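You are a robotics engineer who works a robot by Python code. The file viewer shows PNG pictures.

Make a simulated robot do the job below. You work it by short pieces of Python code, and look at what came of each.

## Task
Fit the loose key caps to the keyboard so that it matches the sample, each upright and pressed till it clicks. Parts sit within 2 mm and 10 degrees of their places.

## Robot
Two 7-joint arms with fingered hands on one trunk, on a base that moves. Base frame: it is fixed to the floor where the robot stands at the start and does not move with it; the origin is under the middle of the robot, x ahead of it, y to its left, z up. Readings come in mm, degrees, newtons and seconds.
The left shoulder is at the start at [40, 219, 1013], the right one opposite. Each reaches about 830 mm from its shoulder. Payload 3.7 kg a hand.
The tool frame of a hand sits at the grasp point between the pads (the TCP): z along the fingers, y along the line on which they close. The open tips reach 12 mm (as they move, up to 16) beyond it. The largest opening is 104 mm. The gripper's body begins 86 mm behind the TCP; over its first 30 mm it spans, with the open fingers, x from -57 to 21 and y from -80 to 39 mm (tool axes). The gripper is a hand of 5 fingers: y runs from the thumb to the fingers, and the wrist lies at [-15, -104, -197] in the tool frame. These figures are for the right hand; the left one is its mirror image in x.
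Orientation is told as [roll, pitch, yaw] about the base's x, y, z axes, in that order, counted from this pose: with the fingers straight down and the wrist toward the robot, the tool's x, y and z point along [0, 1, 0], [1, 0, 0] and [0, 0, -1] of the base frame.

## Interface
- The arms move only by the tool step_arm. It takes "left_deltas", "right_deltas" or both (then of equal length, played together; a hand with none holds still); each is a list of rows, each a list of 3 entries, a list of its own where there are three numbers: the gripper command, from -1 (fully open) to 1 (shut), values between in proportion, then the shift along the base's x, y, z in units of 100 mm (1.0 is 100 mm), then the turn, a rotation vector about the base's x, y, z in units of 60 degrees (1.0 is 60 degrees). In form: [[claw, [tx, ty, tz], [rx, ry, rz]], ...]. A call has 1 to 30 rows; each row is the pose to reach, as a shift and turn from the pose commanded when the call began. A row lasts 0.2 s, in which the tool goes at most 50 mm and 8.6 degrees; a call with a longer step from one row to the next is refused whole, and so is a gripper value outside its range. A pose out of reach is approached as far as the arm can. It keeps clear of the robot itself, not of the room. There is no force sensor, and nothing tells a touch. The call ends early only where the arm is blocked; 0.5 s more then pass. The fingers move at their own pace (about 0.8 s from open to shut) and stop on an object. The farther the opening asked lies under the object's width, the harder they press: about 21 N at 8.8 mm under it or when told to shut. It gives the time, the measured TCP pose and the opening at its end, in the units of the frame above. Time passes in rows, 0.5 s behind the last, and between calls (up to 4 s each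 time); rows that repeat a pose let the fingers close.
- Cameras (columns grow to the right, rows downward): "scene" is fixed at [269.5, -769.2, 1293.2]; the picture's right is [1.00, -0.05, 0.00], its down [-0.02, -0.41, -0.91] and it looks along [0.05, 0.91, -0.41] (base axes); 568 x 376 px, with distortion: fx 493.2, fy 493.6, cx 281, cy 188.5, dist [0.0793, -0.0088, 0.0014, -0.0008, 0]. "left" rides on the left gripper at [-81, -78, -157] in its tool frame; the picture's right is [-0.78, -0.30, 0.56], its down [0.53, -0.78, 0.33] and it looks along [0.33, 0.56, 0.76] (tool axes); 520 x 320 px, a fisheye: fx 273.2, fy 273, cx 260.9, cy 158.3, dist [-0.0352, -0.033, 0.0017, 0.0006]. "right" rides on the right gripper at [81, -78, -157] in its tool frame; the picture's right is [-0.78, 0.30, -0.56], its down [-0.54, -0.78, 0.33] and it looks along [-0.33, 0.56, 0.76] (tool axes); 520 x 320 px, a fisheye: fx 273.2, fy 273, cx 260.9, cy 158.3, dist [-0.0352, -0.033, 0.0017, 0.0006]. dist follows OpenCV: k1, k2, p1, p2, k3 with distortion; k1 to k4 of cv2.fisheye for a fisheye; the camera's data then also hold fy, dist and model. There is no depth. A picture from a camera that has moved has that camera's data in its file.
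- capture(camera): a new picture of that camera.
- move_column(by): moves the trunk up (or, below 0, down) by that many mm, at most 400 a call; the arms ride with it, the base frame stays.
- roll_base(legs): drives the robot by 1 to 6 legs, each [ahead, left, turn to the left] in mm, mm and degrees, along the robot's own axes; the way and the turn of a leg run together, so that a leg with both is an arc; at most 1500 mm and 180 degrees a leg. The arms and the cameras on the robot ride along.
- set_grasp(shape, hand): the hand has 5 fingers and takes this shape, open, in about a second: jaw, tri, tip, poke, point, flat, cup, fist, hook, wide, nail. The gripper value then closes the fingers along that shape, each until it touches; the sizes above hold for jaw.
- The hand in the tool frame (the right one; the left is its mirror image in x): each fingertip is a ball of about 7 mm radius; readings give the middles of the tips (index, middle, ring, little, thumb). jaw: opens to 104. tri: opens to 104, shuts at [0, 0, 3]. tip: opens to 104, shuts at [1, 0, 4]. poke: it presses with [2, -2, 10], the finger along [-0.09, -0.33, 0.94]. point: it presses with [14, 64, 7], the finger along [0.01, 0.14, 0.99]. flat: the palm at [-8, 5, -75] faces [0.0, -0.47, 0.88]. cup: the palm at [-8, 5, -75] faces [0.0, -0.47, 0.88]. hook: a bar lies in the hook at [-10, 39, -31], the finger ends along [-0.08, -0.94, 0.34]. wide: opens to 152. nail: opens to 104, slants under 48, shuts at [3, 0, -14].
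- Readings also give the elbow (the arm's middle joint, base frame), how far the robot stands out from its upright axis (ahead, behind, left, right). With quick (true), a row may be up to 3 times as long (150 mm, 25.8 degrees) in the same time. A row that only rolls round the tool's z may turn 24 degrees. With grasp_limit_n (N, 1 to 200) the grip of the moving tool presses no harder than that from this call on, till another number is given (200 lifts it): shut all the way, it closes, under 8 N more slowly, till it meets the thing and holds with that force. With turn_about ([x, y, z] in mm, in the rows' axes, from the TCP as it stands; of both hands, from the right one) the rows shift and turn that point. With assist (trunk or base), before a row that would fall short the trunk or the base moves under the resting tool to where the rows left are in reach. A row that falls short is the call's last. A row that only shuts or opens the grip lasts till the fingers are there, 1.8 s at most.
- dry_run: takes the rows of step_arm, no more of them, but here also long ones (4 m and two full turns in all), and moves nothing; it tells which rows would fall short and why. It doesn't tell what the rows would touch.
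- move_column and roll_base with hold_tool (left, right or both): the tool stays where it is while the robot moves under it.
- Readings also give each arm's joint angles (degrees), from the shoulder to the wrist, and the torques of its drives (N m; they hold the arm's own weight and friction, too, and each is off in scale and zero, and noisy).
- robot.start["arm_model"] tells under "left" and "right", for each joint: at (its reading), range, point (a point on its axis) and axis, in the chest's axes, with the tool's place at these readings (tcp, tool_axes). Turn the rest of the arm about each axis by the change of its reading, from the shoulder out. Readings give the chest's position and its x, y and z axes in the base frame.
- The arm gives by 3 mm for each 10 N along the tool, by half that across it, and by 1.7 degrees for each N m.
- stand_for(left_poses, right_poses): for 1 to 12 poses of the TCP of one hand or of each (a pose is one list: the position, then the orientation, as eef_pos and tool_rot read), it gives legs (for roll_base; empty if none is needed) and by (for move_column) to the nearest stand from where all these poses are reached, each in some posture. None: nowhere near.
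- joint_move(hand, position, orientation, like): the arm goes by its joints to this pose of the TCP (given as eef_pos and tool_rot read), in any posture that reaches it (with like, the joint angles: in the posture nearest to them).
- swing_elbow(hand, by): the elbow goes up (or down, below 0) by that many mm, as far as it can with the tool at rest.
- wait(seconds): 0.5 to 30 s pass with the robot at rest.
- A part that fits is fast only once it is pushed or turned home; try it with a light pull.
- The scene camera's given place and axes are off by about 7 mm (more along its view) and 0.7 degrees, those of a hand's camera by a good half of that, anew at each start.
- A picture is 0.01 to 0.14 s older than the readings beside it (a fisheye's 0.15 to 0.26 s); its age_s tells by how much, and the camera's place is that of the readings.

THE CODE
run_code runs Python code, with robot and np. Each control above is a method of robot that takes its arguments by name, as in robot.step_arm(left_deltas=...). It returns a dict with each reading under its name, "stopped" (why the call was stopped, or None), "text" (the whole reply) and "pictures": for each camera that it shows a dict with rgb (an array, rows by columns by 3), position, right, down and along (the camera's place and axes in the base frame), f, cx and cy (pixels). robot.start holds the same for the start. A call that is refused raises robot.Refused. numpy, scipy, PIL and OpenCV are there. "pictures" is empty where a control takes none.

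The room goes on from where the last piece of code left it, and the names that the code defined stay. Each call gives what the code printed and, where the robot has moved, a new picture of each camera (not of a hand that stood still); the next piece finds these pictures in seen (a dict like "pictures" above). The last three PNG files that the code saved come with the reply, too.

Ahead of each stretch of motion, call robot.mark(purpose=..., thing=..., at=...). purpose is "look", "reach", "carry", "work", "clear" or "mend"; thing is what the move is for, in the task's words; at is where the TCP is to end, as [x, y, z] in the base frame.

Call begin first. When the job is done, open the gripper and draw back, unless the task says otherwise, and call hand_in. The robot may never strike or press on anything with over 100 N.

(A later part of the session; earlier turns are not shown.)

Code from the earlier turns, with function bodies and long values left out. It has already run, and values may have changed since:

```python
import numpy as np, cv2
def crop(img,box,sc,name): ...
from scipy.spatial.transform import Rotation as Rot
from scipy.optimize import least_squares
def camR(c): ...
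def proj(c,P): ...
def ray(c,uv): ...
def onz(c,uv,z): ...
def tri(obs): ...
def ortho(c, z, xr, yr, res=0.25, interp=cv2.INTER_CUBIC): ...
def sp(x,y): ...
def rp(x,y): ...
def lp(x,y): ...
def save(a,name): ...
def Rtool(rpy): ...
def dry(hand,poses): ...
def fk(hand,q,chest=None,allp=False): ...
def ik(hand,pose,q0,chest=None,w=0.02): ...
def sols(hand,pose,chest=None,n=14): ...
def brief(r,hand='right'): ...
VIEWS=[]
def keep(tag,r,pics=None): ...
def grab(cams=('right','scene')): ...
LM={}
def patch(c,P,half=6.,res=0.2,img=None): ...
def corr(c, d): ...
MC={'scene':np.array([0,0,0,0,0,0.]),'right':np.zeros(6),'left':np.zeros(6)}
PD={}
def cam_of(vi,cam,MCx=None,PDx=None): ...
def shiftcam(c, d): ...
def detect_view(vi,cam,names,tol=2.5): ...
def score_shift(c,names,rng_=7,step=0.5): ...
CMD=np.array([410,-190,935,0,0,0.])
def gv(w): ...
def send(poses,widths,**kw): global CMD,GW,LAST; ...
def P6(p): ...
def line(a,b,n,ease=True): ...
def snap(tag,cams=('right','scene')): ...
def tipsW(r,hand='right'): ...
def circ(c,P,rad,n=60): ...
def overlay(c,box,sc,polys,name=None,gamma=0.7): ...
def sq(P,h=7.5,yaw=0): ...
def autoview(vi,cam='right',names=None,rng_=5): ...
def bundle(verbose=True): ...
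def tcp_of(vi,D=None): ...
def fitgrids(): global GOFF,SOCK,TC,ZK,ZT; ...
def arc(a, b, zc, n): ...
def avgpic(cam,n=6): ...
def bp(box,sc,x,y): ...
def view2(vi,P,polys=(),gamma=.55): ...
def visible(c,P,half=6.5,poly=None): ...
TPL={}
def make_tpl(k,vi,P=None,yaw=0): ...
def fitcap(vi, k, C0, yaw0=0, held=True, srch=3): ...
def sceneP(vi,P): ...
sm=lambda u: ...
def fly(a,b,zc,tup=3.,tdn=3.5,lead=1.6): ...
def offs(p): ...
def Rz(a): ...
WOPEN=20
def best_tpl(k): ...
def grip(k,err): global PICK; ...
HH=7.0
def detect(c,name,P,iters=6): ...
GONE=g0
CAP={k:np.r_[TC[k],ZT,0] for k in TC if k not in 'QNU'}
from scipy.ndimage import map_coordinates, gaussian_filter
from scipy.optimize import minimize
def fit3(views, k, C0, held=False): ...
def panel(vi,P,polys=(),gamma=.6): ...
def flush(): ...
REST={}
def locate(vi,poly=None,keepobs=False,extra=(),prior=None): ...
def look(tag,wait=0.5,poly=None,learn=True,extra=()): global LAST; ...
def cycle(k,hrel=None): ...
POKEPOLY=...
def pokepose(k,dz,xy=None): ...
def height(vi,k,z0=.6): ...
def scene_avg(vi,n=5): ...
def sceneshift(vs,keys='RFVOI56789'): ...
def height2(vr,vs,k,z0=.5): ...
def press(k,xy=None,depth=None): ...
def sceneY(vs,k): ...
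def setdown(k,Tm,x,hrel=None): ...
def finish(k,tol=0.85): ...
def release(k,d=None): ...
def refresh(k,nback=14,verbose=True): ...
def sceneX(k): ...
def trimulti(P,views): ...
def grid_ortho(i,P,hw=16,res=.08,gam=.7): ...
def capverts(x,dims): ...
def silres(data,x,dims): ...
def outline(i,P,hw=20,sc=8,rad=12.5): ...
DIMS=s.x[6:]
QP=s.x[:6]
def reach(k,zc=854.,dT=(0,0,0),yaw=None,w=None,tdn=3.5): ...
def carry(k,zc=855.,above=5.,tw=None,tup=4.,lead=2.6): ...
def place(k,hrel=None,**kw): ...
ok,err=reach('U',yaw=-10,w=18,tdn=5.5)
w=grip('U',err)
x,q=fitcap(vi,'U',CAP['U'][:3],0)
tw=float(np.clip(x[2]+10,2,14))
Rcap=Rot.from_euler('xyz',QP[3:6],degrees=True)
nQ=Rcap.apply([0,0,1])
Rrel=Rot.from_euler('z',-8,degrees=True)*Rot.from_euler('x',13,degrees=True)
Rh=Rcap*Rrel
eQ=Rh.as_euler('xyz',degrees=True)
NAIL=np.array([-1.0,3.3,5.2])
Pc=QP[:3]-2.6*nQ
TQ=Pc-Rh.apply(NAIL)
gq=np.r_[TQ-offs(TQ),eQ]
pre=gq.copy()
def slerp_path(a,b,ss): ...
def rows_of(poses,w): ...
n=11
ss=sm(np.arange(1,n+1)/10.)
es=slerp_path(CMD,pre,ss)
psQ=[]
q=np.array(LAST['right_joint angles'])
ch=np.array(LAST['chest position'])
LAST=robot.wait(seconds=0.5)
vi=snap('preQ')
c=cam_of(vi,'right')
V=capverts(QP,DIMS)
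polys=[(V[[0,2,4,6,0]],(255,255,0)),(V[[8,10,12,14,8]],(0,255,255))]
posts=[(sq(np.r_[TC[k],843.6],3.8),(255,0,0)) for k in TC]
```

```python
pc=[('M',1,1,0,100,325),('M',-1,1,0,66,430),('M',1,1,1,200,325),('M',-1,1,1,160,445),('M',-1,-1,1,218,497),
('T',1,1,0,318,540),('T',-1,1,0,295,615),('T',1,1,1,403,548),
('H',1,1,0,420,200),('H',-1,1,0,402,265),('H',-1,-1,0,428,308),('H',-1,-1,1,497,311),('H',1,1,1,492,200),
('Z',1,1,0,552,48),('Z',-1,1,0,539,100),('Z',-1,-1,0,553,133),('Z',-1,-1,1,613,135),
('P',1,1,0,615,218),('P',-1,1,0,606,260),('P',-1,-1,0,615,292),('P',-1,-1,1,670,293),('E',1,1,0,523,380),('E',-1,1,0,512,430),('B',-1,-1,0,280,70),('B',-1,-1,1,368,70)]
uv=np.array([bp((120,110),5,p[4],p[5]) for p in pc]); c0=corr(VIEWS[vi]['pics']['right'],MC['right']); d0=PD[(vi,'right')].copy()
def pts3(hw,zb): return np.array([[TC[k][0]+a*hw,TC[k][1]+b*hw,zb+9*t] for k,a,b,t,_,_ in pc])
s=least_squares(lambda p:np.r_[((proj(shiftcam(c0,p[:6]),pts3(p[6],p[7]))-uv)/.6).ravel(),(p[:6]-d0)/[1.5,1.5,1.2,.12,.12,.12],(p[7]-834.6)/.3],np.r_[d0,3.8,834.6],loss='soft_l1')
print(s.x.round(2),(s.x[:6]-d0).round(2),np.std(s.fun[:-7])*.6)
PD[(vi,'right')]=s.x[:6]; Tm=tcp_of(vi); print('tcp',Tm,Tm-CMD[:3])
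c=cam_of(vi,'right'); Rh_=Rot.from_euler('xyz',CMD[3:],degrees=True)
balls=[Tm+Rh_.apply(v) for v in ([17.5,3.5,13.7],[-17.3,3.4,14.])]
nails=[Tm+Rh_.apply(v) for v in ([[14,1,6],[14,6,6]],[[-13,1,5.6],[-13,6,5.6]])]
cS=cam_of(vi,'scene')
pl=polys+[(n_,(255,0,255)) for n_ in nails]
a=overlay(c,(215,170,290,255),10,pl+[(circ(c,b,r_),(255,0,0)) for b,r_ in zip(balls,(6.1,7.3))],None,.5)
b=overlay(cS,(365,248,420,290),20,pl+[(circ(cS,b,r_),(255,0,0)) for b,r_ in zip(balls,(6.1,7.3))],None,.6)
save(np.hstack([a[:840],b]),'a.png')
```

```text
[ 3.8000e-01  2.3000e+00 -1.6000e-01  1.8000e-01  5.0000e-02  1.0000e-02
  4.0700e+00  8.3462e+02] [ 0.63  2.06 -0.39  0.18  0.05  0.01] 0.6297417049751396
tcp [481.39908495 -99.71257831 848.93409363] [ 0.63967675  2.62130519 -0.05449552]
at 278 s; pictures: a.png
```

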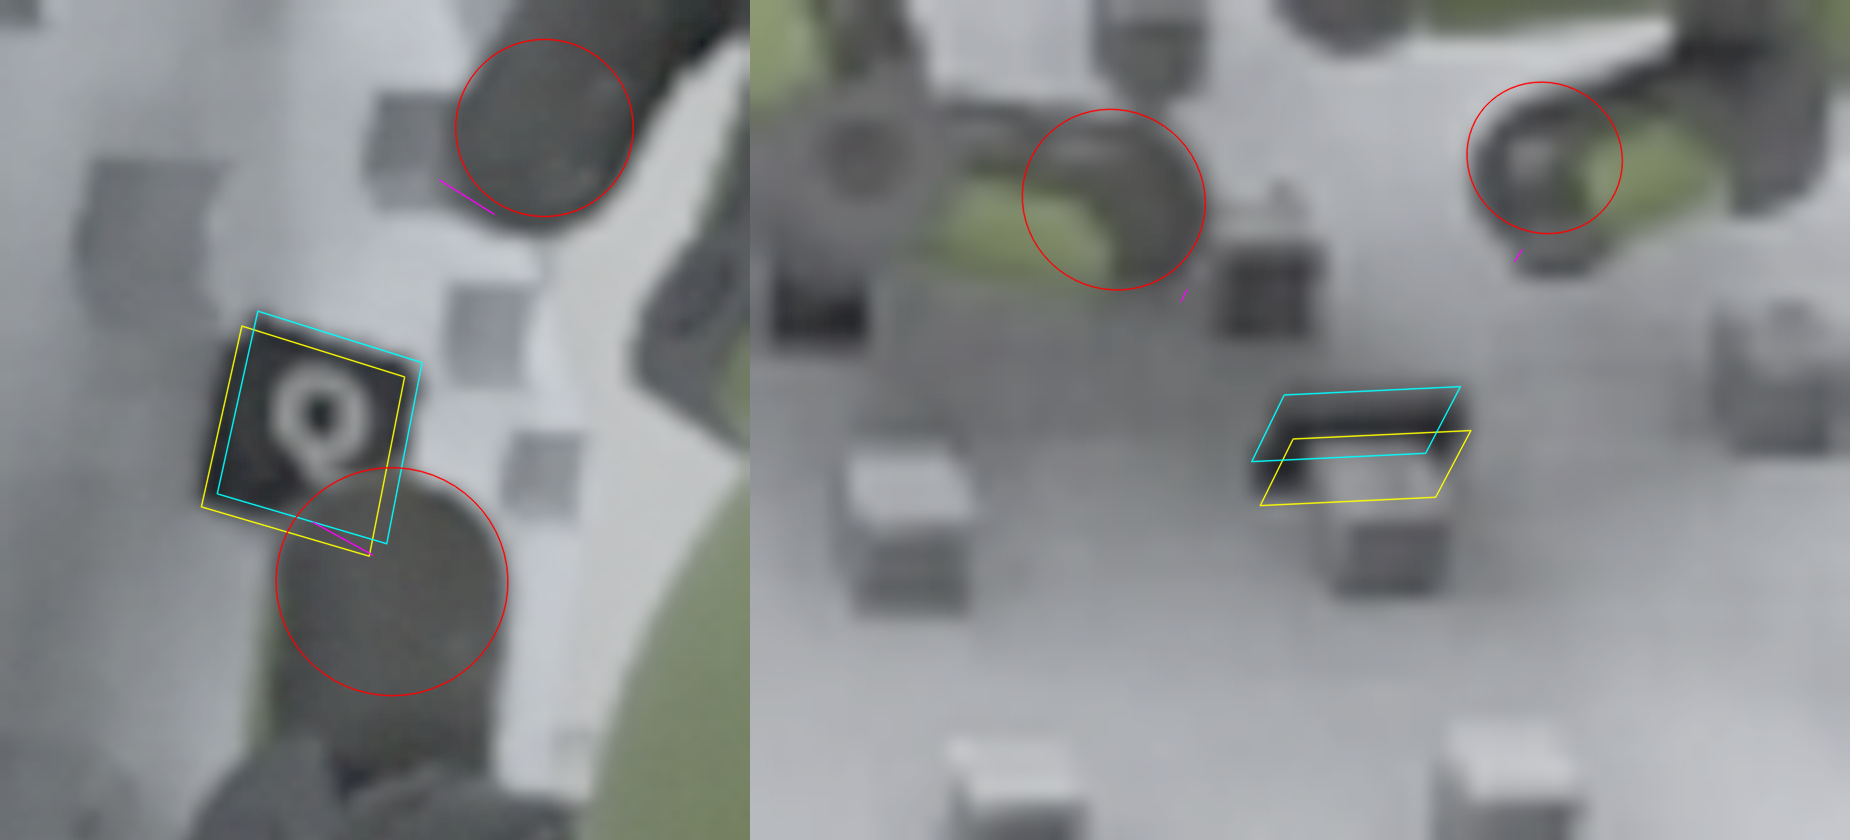

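```python
offQ=np.array([0.65,1.7,-0.1]); gq=np.r_[TQ-offQ,eQ]
send(line(CMD,gq,4),[19]*4); LAST=robot.wait(seconds=0.5); brief(LAST)
vi=snap('atQ'); VIEWS[vi]['cmd']=CMD.copy(); PD[(vi,'right')]=np.zeros(6)
PD[(vi,'right')][:3]=CMD[:3]+offQ-tcp_of(vi); PD[(vi,'right')][3:]=s.x[3:6]*0
Tm=tcp_of(vi); c=cam_of(vi,'right'); cS=cam_of(vi,'scene')
balls=[Tm+Rh_.apply(v) for v in ([17.5,3.5,13.7],[-17.3,3.4,14.])]
nails=[Tm+Rh_.apply(v) for v in ([[14,1,6],[14,6,6]],[[-13,1,5.6],[-13,6,5.6]])]
pl=polys+[(n_,(255,0,255)) for n_ in nails]
a=overlay(c,(215,170,290,255),10,pl+[(circ(c,b,r_),(255,0,0)) for b,r_ in zip(balls,(6.1,7.3))],None,.5)
b=overlay(cS,(365,248,420,290),20,pl+[(circ(cS,b,r_),(255,0,0)) for b,r_ in zip(balls,(6.1,7.3))],None,.6)
save(np.hstack([a[:840],b]),'a.png')
```

```text
t 279.8 stop None pos [481.7, -112.4, 839.5] rot [-44.5, -7.6, -3.3] w 19.5
  tips [[2.6, 17.1, -14.0], [-8.8, -4.5, -47.5], [-24.7, -7.1, -55.4], [-36.3, -8.1, -61.4], [2.7, -18.2, -15.3]] q [82.0, 0.6, -105.2, 56.7, 32.1, -90.2, 57.3]
at 280 s; pictures: scene, right, a.png
```

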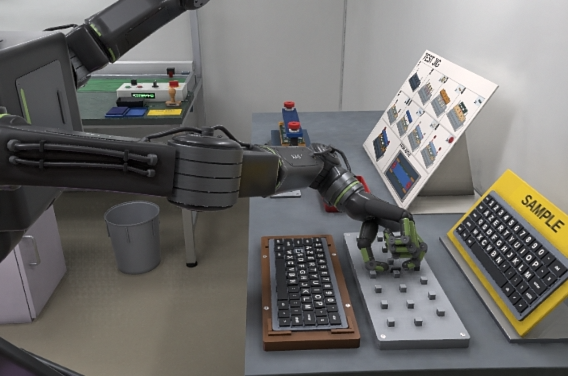

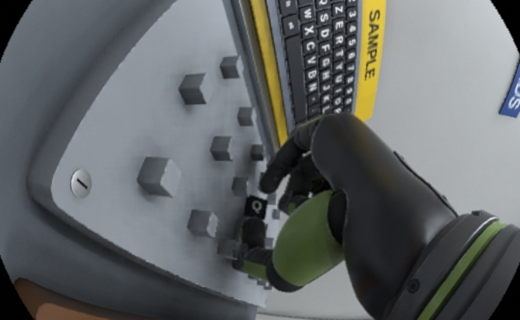

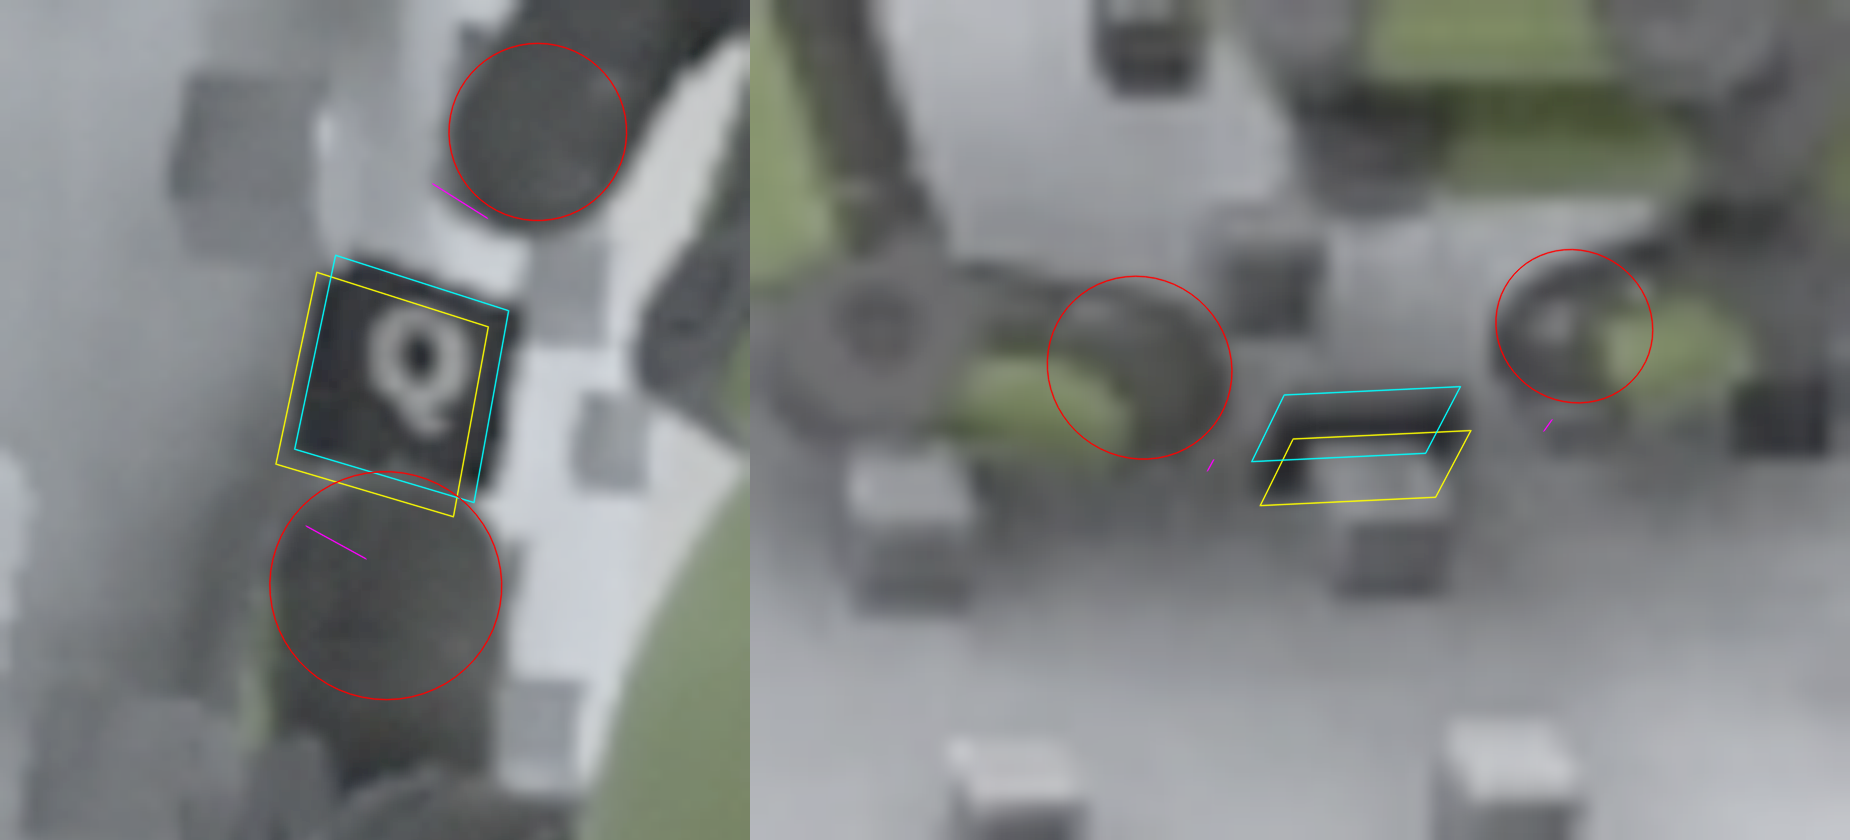

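```python
def tplQ(i):
    c=cam_of(i,'right'); g=np.arange(5.6,-5.61,-0.2); U,V_=np.meshgrid(g,g,indexing='ij'); Uv=np.stack([U,V_,0*U],-1).reshape(-1,3)
    uv=proj(c,QP[:3]+Rcap.apply(Uv)).reshape(57,57,2).astype(np.float32)
    T=cv2.remap(c['rgb'].astype(np.float32).mean(-1),uv[...,0],uv[...,1],cv2.INTER_CUBIC); return Uv,T
tags={v['tag']:i for i,v in enumerate(VIEWS)}
for t in ('atC','atK','preG','atU'):
    Uv,T=tplQ(tags[t]); w_=np.clip(T.ravel()-(T.min()+.3*(T.max()-T.min())),0,None); print(t,((Uv*w_[:,None]).sum(0)/w_.sum()).round(2))
Uv,T=tplQ(tags['atC']); TPL['Q']=(Uv,T.ravel()); w_=np.clip(T.ravel()-(T.min()+.25*(T.max()-T.min())),0,None); GOFF['Q']=((Uv*w_[:,None]).sum(0)/w_.sum())[:2]
save(cv2.resize(np.clip(T,0,255).astype(np.uint8),(342,342)),'b.png')
p=CMD+[0,0,.7,0,0,0]
r=send([p,p],[19,0],grasp_limit_n=5); print('w',r['right_width'])
robot.mark(purpose='carry',thing='key cap Q',at=[float(SOCK['Q'][0]+1),float(SOCK['Q'][1]-2),839])
if 8<r['right_width']<12.5:
    r=send([p+[0,y,z,0,0,0] for y,z in ((1,2),(3,7),(5,14),(6,20))],[0]*4); brief(r)
vi=snap('liftQ'); PD[(vi,'right')]=np.zeros(6); PD[(vi,'right')][:3]=CMD[:3]+offQ-tcp_of(vi)
view2(vi,QP[:3]+[0,6,20])
```

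```text
atC [ 0.54 -0.17  0.  ]
atK [0.47 0.08 0.  ]
preG [ 0.86 -0.22  0.  ]
atU [ 0.15 -0.14  0.  ]
w 10.5
t 282.2 stop None pos [481.7, -106.6, 861.0] rot [-44.5, -7.7, -3.4] w 10.1
  tips [[3.8, 10.7, -13.3], [-9.2, -3.1, -57.1], [-25.1, -5.2, -64.0], [-36.6, -5.8, -69.1], [2.8, -14.8, -15.1]] q [83.8, 0.3, -103.8, 57.6, 32.8, -91.9, 55.8]
at 282 s; pictures: scene, right, b.png, a.png
```

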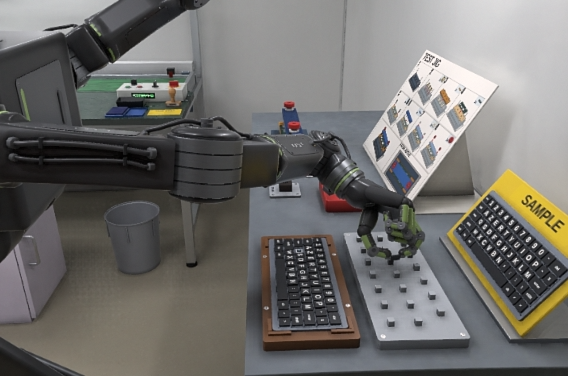

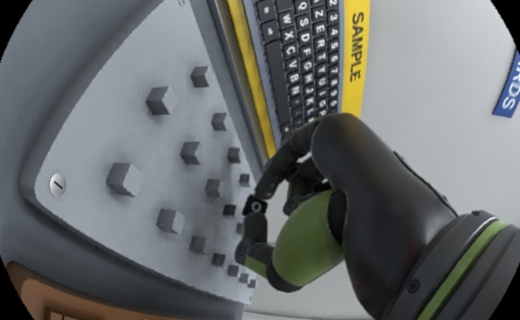

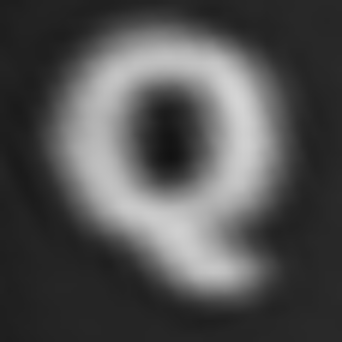

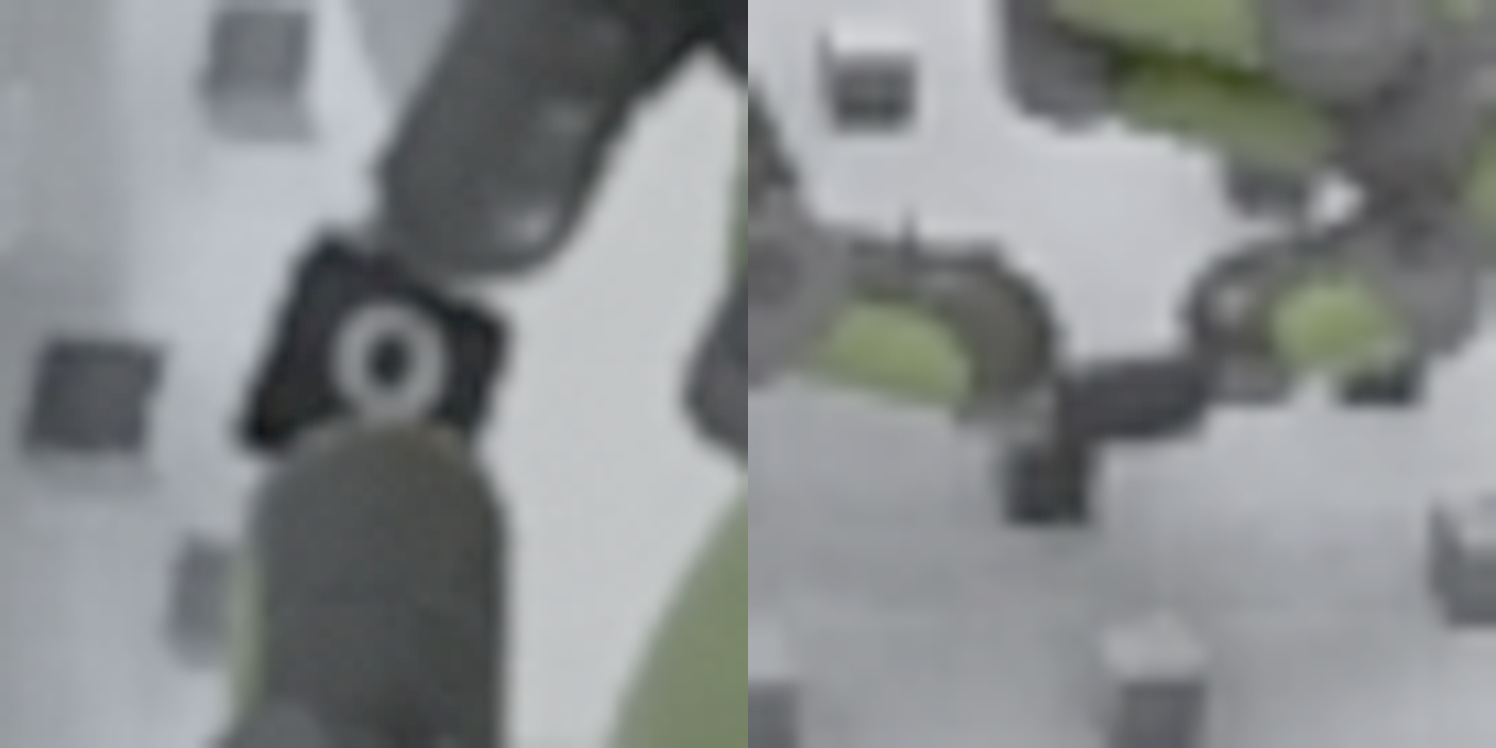

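```python
vi,Tm,x,q=carry('Q',zc=862.,tw=5.,above=6.)
view2(vi,np.r_[x[:2],Tm[2]+HH],[(sq(np.r_[x[:2],Tm[2]+HH],7.2,x[2]),(0,255,255)),(sq(np.r_[x[:2],Tm[2]+HH-3.8],7.2,x[2]),(255,255,0))])
print(fit3([(vi,'right'),(vi,'scene')],'Q',np.r_[x[:2],Tm[2]+HH,x[2]],True),Tm[2]+HH)
```

```text
overQ t 286.0 tcp [331.85 -36.76 845.21] off [0.86 0.94 0.87] n 6 rms 0.16 w 8.6
  cap [331.68 -32.3  -52.8 ] q 0.95 in hand [-0.44  4.44]
(array([332.05769747, -32.81335409, 851.24338307, -52.35867389]), array([0.94784173, 0.70732419])) 852.2064043463616
at 286 s; pictures: scene, right, a.png
```

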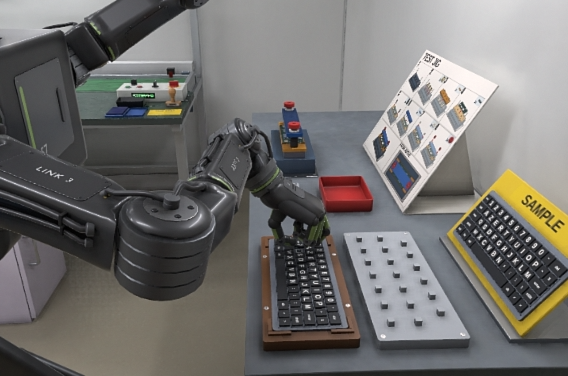

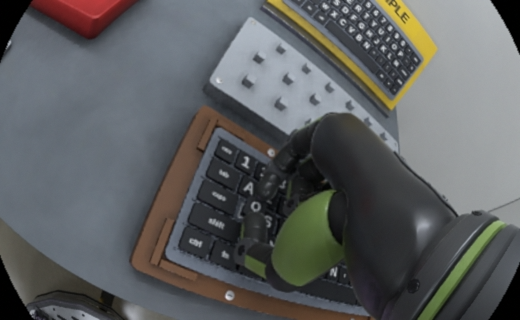

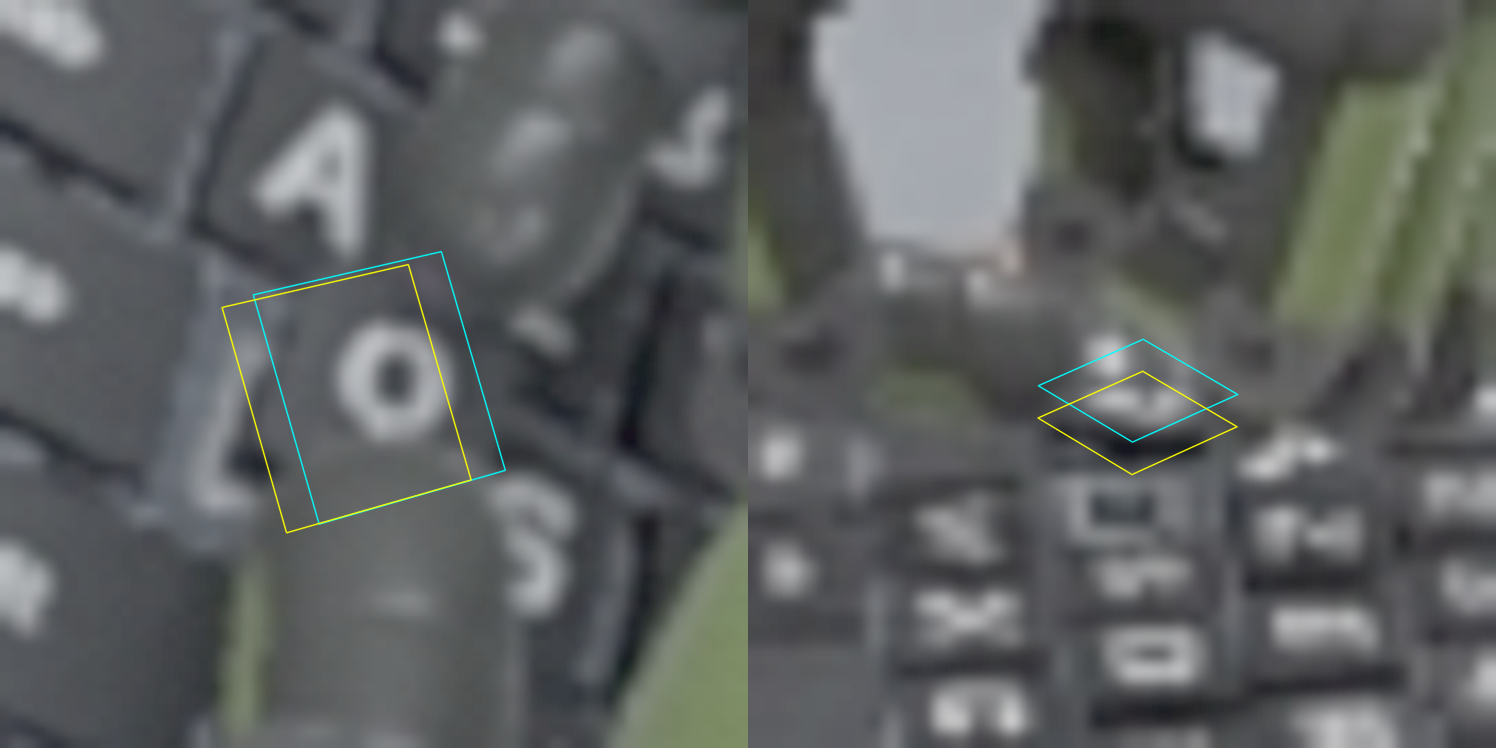

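```python
VIEWS[vi]['pics']['right']=avgpic('right',8); c=cam_of(vi,'right')
def fitxy(vi,k,C0,yaw,held=True):
    c=cam_of(vi,'right'); g=c['rgb'].astype(np.float32).mean(-1); Uv,T=TPL[k]; m=Uv[:,0]>-2 if held else np.ones(len(T),bool)
    def cost(x):
        uv=proj(c,np.r_[x,C0[2]]+Uv[m]@Rz(yaw).T); return -np.corrcoef(map_coordinates(g,[uv[:,1],uv[:,0]],order=1),T[m])[0,1]
    x=np.array(C0[:2]); s=minimize(cost,x,method='Nelder-Mead',options=dict(initial_simplex=np.array([x,x+[.6,0],x+[0,.6]]),xatol=.01)); return s.x,-s.fun
zc_=Tm[2]+HH; xy,q=fitxy(vi,'Q',np.r_[331.5,-33,zc_],1.5); print(xy,q,xy-Tm[:2])
im=ortho(c,zc_,(xy[0]-14,xy[0]+14),(xy[1]-14,xy[1]+14),0.04).astype(float); im=np.clip((im-15)*2.6,0,255).astype(np.uint8).copy()
cv2.rectangle(im,(350-180,350-180),(350+180,350+180),(0,255,255),1)
c2=cam_of(tags['sockD'],'right'); xd,_=fitcap(tags['sockD'],'D',np.r_[SOCK['D'],tcp_of(tags['sockD'])[2]+HH])
im2=ortho(c2,tcp_of(tags['sockD'])[2]+HH,(xd[0]-14,xd[0]+14),(xd[1]-14,xd[1]+14),0.04).astype(float); im2=np.clip((im2-15)*2.6,0,255).astype(np.uint8).copy()
cv2.rectangle(im2,(350-180,350-180),(350+180,350+180),(0,255,255),1)
save(np.hstack([im[:700,:700],im2[:700,:700]]),'a.png')
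```

```text
[331.23379637 -33.12996147] 0.9382944581172843 [-0.61719455  3.63025284]
at 286 s; pictures: a.png
```

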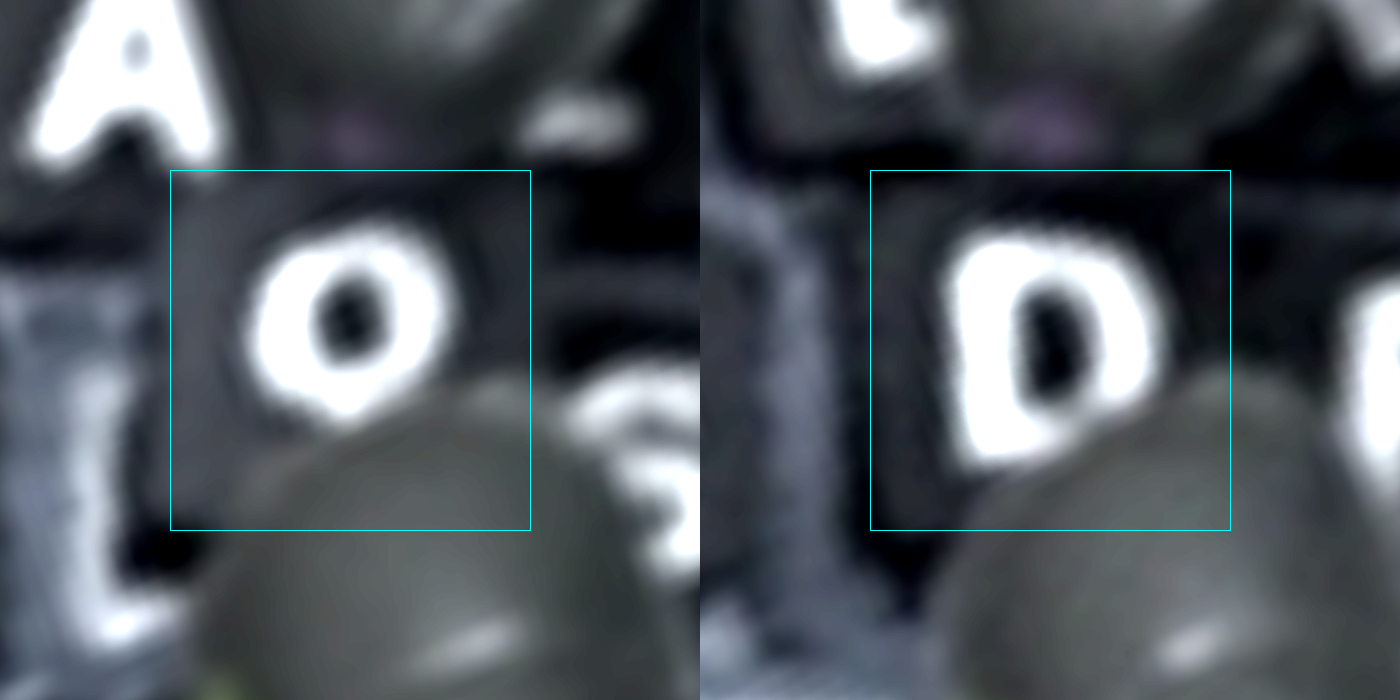

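```python
def fit6(vi,k,C0,yaw,mask=None):
    c=cam_of(vi,'right'); g=c['rgb'].astype(np.float32).mean(-1); Uv,T=TPL[k]; m=(Uv[:,0]>-2+np.clip(-Uv[:,1],0,9)*.45) if mask is None else mask
    def cost(x):
        uv=proj(c,np.r_[x[:2],C0[2]]+Rot.from_euler('xyz',[x[2],x[3],yaw],degrees=True).apply(Uv[m])); return -np.corrcoef(map_coordinates(g,[uv[:,1],uv[:,0]],order=1),T[m])[0,1]
    x=np.r_[C0[:2],-5,0]; s=minimize(cost,x,method='Nelder-Mead',options=dict(initial_simplex=np.vstack([x,x+np.diag([.5,.5,-6,5])]),xatol=.01,fatol=1e-6)); return s.x,-s.fun
for yw in (-8,-4,0,4,8): print(yw,fit6(vi,'Q',np.r_[xy,zc_],yw))
x6,_=fit6(vi,'Q',np.r_[xy,zc_],0)
u=proj(c,np.r_[xy,zc_]).round().astype(int); box=(u[0]-22,u[1]-22,u[0]+22,u[1]+22)
cc=dict(c); cc['rgb']=np.clip((c['rgb'].astype(float)-15)*2.4,0,255).astype(np.uint8); ims=[overlay(cc,box,11,[],None,1)]
for yw in (-6,2):
    V=capverts(np.r_[x6[:2],zc_,x6[2],0,yw],DIMS); ims.append(overlay(cc,box,11,[(V[[0,1,2,3,4,5,6,7,0]],(255,255,0)),(V[[8,9,10,11,12,13,14,15,8]],(0,255,255))],None,1))
save(np.hstack(ims),'a.png')
```

```text
-8 (array([331.27898294, -32.95903086, -12.79539484,   0.98057465]), np.float64(0.958892885883593))
-4 (array([331.26486142, -33.03973242, -12.36096579,   1.29776502]), np.float64(0.9584273613660089))
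0 (array([331.25818603, -33.12180281, -11.9830702 ,   1.62959683]), np.float64(0.9577322546986644))
4 (array([331.25624556, -33.20414087, -11.49251259,   1.85145612]), np.float64(0.9567452341515811))
8 (array([331.26151107, -33.28585734, -11.05597548,   2.03566883]), np.float64(0.9555884780034924))
at 286 s; pictures: a.png
```

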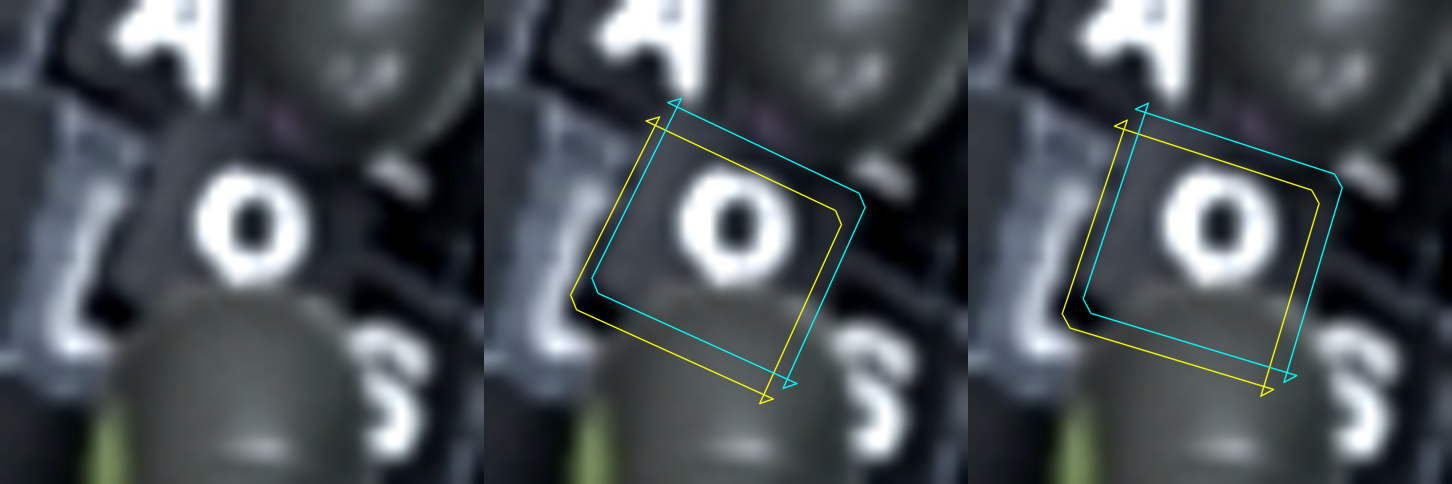

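```python
capQ=np.array([331.27,-33.0,zc_]); dR=Rot.from_euler('x',12,degrees=True)*Rot.from_euler('z',0,degrees=True); dR=Rot.from_euler('z',6.5,degrees=True)*dR
vq=dR.apply(capQ-Tm); T=np.r_[SOCK['Q'],ZK+4.5]-vq
e=(dR*Rot.from_euler('xyz',CMD[3:],degrees=True)).as_euler('xyz',degrees=True); tgt=np.r_[CMD[:3]+T-Tm,e]; print(tgt,vq)
ps=line(CMD,tgt,4)
for i,f_ in enumerate((.35,.85,1,1)): ps[i][[0,1,3,4,5]]=(CMD+f_*(tgt-CMD))[[0,1,3,4,5]]
send(ps,[0]*4)
vi,Tm=look('sockQ',learn=False); VIEWS[vi]['pics']['right']=avgpic('right',6); c=cam_of(vi,'right'); zc_=Tm[2]+vq[2]
x6,q=fit6(vi,'Q',np.r_[Tm[:2]+vq[:2],zc_],1); print(x6,q,'to go',SOCK['Q']-x6[:2],'h',zc_-ZK)
u=proj(c,np.r_[x6[:2],zc_]).round().astype(int); box=(u[0]-22,u[1]-22,u[0]+22,u[1]+22)
cc=dict(c); cc['rgb']=np.clip((c['rgb'].astype(float)-15)*2.2,0,255).astype(np.uint8); ims=[overlay(cc,box,11,[],None,1)]
V=capverts(np.r_[x6[:2],zc_,0,0,0],DIMS); pl=[(V[[0,1,2,3,4,5,6,7,0]],(255,255,0)),(V[[8,9,10,11,12,13,14,15,8]],(0,255,255))]
ims.append(overlay(cc,box,11,pl,None,1)); cS=cam_of(vi,'scene'); u=proj(cS,np.r_[x6[:2],zc_]).round().astype(int)
ims.append(overlay(cS,(u[0]-11,u[1]-11,u[0]+11,u[1]+11),22,pl,None,.55)); save(np.hstack(ims),'a.png')
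```

```text
[ 3.30176812e+02 -3.66511331e+01  8.38406594e+02  1.19782646e+01
  7.27257960e-01  3.07629944e+00] [-0.82886879  2.14260513  7.62882572]
sockQ t 287.5 tcp [330.56 -36.69 839.84] off [ 0.38 -0.04  1.43] n 5 rms 0.14 w 8.7
[329.10582077 -34.43761559   1.13817675   3.25033077] 0.9483640252150805 to go [1.10481446 0.86849314] h 5.065753859999404
at 288 s; pictures: scene, right, a.png
```

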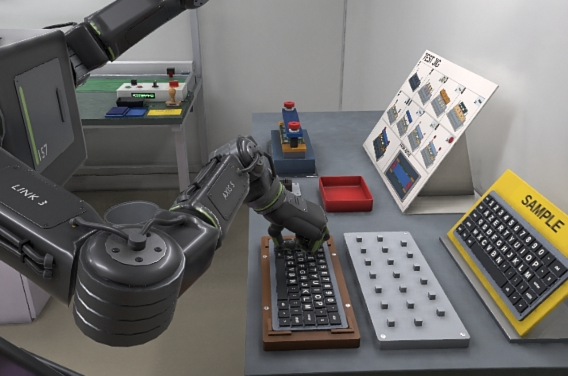

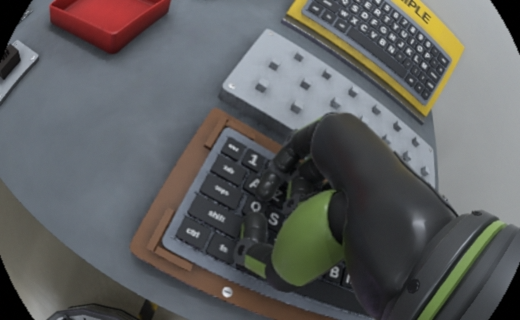

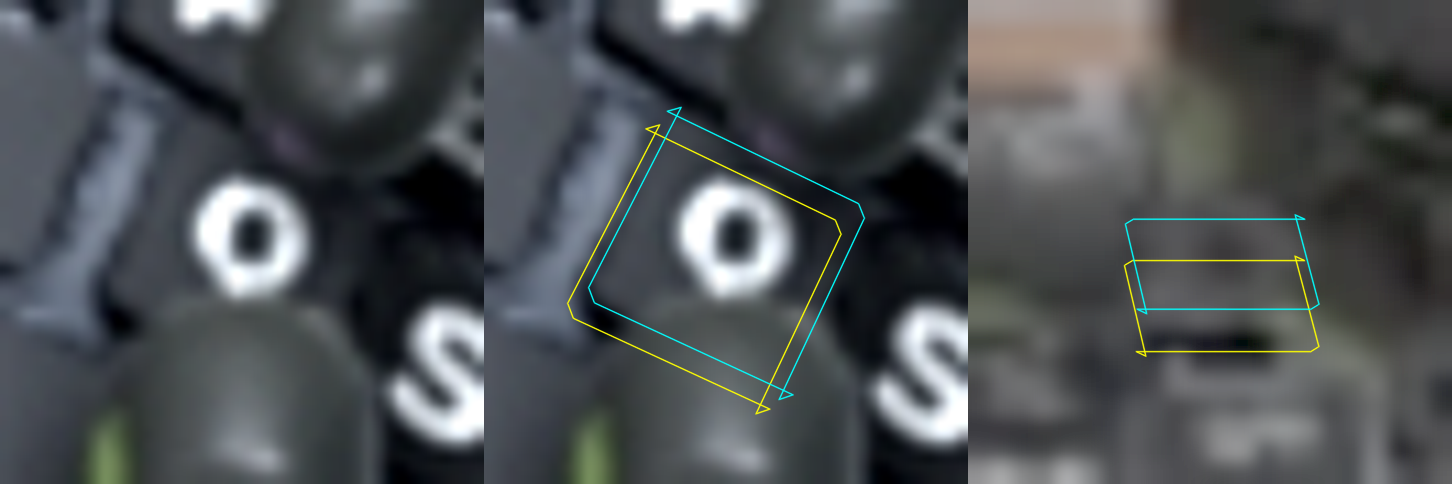

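```python
im=ortho(c,zc_-2,(SOCK['Q'][0]-20,SOCK['Q'][0]+20),(SOCK['Q'][1]-14,SOCK['Q'][1]+26),0.06).astype(float); im=np.clip((im-15)*2.2,0,255).astype(np.uint8).copy()
for u_ in range(0,660,50): cv2.line(im,(u_,0),(u_,20),(0,255,255),1); cv2.line(im,(u_,640),(u_,660),(0,255,255),1)
save(im,'b.png')
# subpixel position of Q's left edge along x
g=c['rgb'].astype(np.float32).mean(-1); E=[]
for dx in np.arange(-5,5.1,1):
    ys=np.arange(5.5,10,.05); uv=proj(c,np.c_[np.full_like(ys,x6[0]+dx),x6[1]+ys,np.full_like(ys,zc_-3)]); p=map_coordinates(g,[uv[:,1],uv[:,0]],order=3)
    E.append((dx,ys[np.argmax(np.gradient(p))]))
E=np.array(E); print(E[:,1].round(2),'yaw',np.degrees(np.arctan(np.polyfit(E[:,0],E[:,1],1)[0])))
```

```text
[7.5  7.4  7.25 7.35 7.2  7.3  7.3  7.35 7.45 7.35 7.55] yaw 0.39064698879560306
at 288 s; pictures: b.png
```

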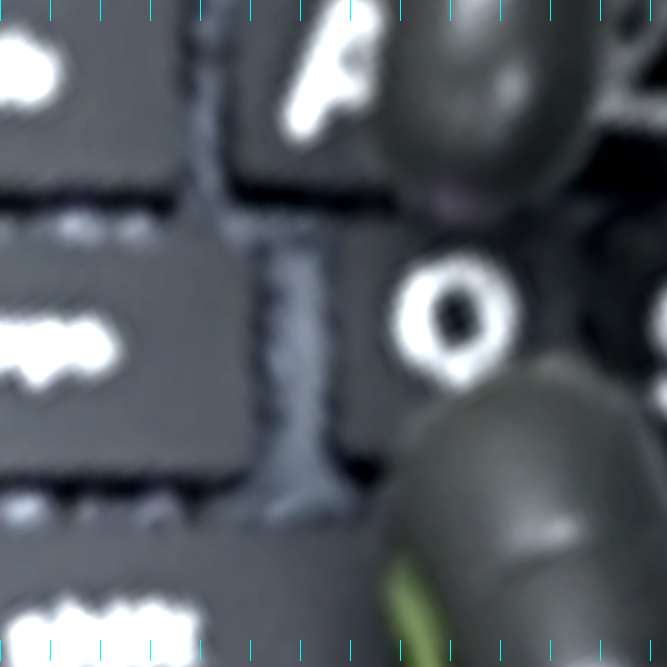

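```python
send([CMD+[1.1,.87,-.7,0,0,0]]*2,[0,0])
release('Q')
vr,_=look('relQ',wait=0,learn=False)
x,q=fitcap(vr,'Q',np.r_[SOCK['Q'],ZK+1.2],held=False); print(x[:2]-SOCK['Q'],x[2],q); REST['Q']=x
view2(vr,np.r_[SOCK['Q'],ZK+1.2],[(sq(np.r_[SOCK['Q'],ZK+1.2],7.2),(0,255,255))])
if np.abs(x[:2]-SOCK['Q']).max()<1.5 and q>.85:
    robot.mark(purpose='reach',thing='key cap Q',at=[float(v) for v in pokepose('Q',14)[:3]])
    send(line(CMD,pokepose('Q',14.5,x[:2]),3),[WOPEN]*3)
    LAST=robot.set_grasp(shape='poke',hand='right')
    vi,Tm=look('poke1',poly=POKEPOLY); brief(LAST)
```

```text
relQ t 290.7 tcp [331.87 -35.33 850.41] off [ 0.59  0.46 -2.3 ] n 6 rms 0.08 w 20.0
[ 0.07401757 -0.14290333] -4.542430802045628 0.9625263898901382
poke1 t 293.8 tcp [326.91 -35.51 869.41] off [0.57 0.57 0.97] n 8 rms 0.07 w 0.1
t 293.8 stop None pos [326.7, -36.8, 868.4] rot [-0.1, 0.2, 0.3] w 0.1
  tips [[1.9, 0.3, 3.3], [-8.9, -4.0, -47.8], [-25.6, -7.2, -55.7], [-37.3, -9.0, -61.8], [5.3, -3.0, -41.0]] q [78.3, 25.9, -85.1, 110.0, 43.4, -88.7, 82.5]
at 294 s; pictures: scene, right, a.png
```

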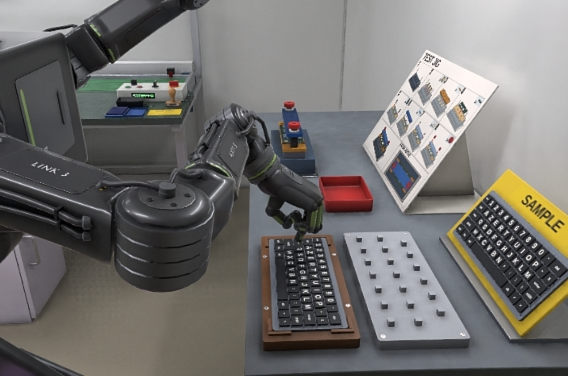

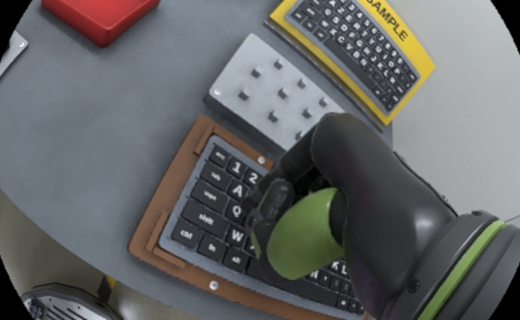

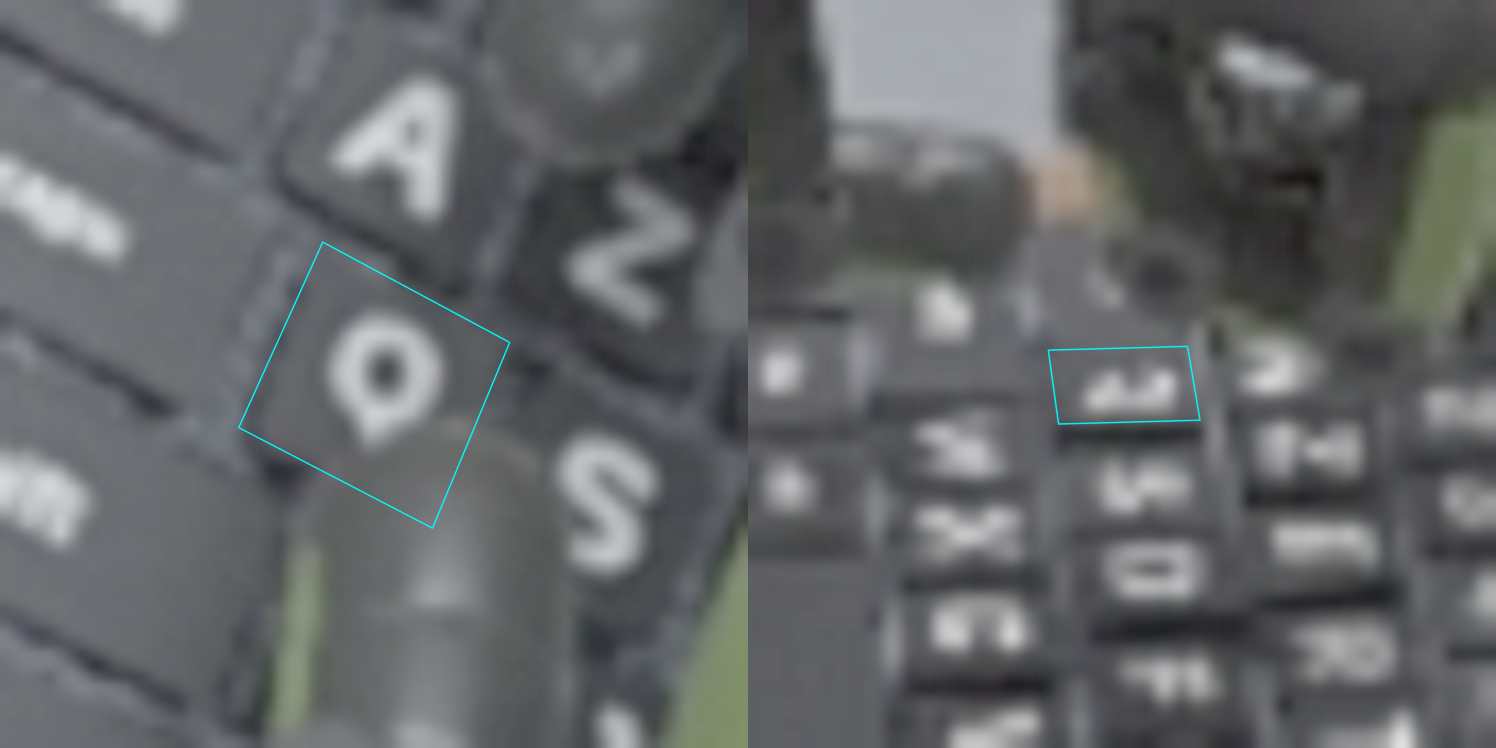

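```python
scene_avg(vi,6)
tags={v['tag']:i for i,v in enumerate(VIEWS)}
LOOSE='QZEXDCTYBHUNJKP'
for k in LOOSE:
    out=[]
    for t in ('relN','sockU','relU','relQ'):
        i=tags[t]
        if t=='relN' and k in 'UQ' or (t!='relQ' and k=='Q') or (t=='sockU' and k=='U'): continue
        if visible(cam_of(i,'right'),np.r_[SOCK[k],ZK+1.2],4.5):
            x,q=fitcap(i,k,np.r_[SOCK[k],ZK+1.2],held=False,srch=1.2); out.append((t,(x[:2]-SOCK[k]).round(1).tolist(),round(float(x[2]),1),round(float(q),2)))
    print(k,'rest',round(float(REST[k][2]),1),out,'scene',sceneY(vi,k))
save(ortho(cam_of(tags['relU'],'right'),ZK+.6,(300,378),(-160,5),0.12),'a.png')
save(ortho(cam_of(vi,'scene'),ZK+.6,(300,378),(-215,5),0.15),'b.png')
```

```text
Q rest -4.5 [] scene [0.69 0.67]
Z rest -5.0 [('relN', [0.5, 0.6], -5.0, 0.99), ('sockU', [0.5, 0.6], -4.8, 0.98), ('relU', [0.5, 0.6], -4.8, 0.98)] scene [0.99 1.62]
E rest -0.9 [('relN', [-0.2, -0.2], -0.5, 0.99), ('sockU', [-0.1, -0.2], -0.8, 0.99), ('relU', [-0.1, -0.2], -1.7, 0.99)] scene [0.31 1.25]
X rest -0.4 [('relN', [0.0, -0.3], -0.7, 0.92), ('sockU', [-0.0, -0.2], -1.0, 0.9), ('relU', [-0.0, -0.2], -0.5, 0.9)] scene [-0.31  1.53]
D rest -0.1 [('relN', [0.3, -0.0], 3.0, 0.98), ('sockU', [0.3, -0.0], 2.8, 0.97), ('relU', [0.3, -0.0], 2.6, 0.98)] scene [0.73 0.87]
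C rest 2.1 [('relN', [0.0, -0.1], -0.2, 0.98), ('sockU', [0.0, -0.1], 0.7, 0.96), ('relU', [0.0, -0.1], -0.6, 0.97)] scene [-0.21  0.91]
T rest -8.5 [('relN', [0.3, -0.3], -8.2, 0.97), ('sockU', [0.3, -0.4], -7.9, 0.99), ('relU', [0.3, -0.3], -8.3, 0.99)] scene [2.06 0.85]
Y rest -4.4 [('relN', [0.1, -0.5], -4.7, 0.97), ('sockU', [0.2, -0.6], -3.5, 0.99), ('relU', [0.1, -0.5], -3.9, 0.99)] scene [0.47 1.03]
B rest 4.1 [('relN', [-0.2, 0.2], 3.9, 0.99), ('sockU', [-0.3, 0.2], 4.3, 0.99), ('relU', [-0.2, 0.2], 4.0, 0.99)] scene [-0.3  1.1]
H rest 7.7 [('relN', [0.3, -0.1], -8.2, 0.98), ('sockU', [0.3, -0.1], -7.9, 0.99), ('relU', [0.3, -0.1], -7.7, 0.99)] scene [0.37 1.03]
U rest -1.2 [] scene [0.   0.54]
N rest 5.2 [('relU', [-0.2, 0.4], 5.4, 0.97)] scene [-0.   1.4]
J rest 0.1 [] scene [0.22 0.92]
K rest -4.5 [] scene [0.16 0.72]
P rest 5.4 [] scene [0.16 0.98]
at 294 s; pictures: a.png, b.png
```

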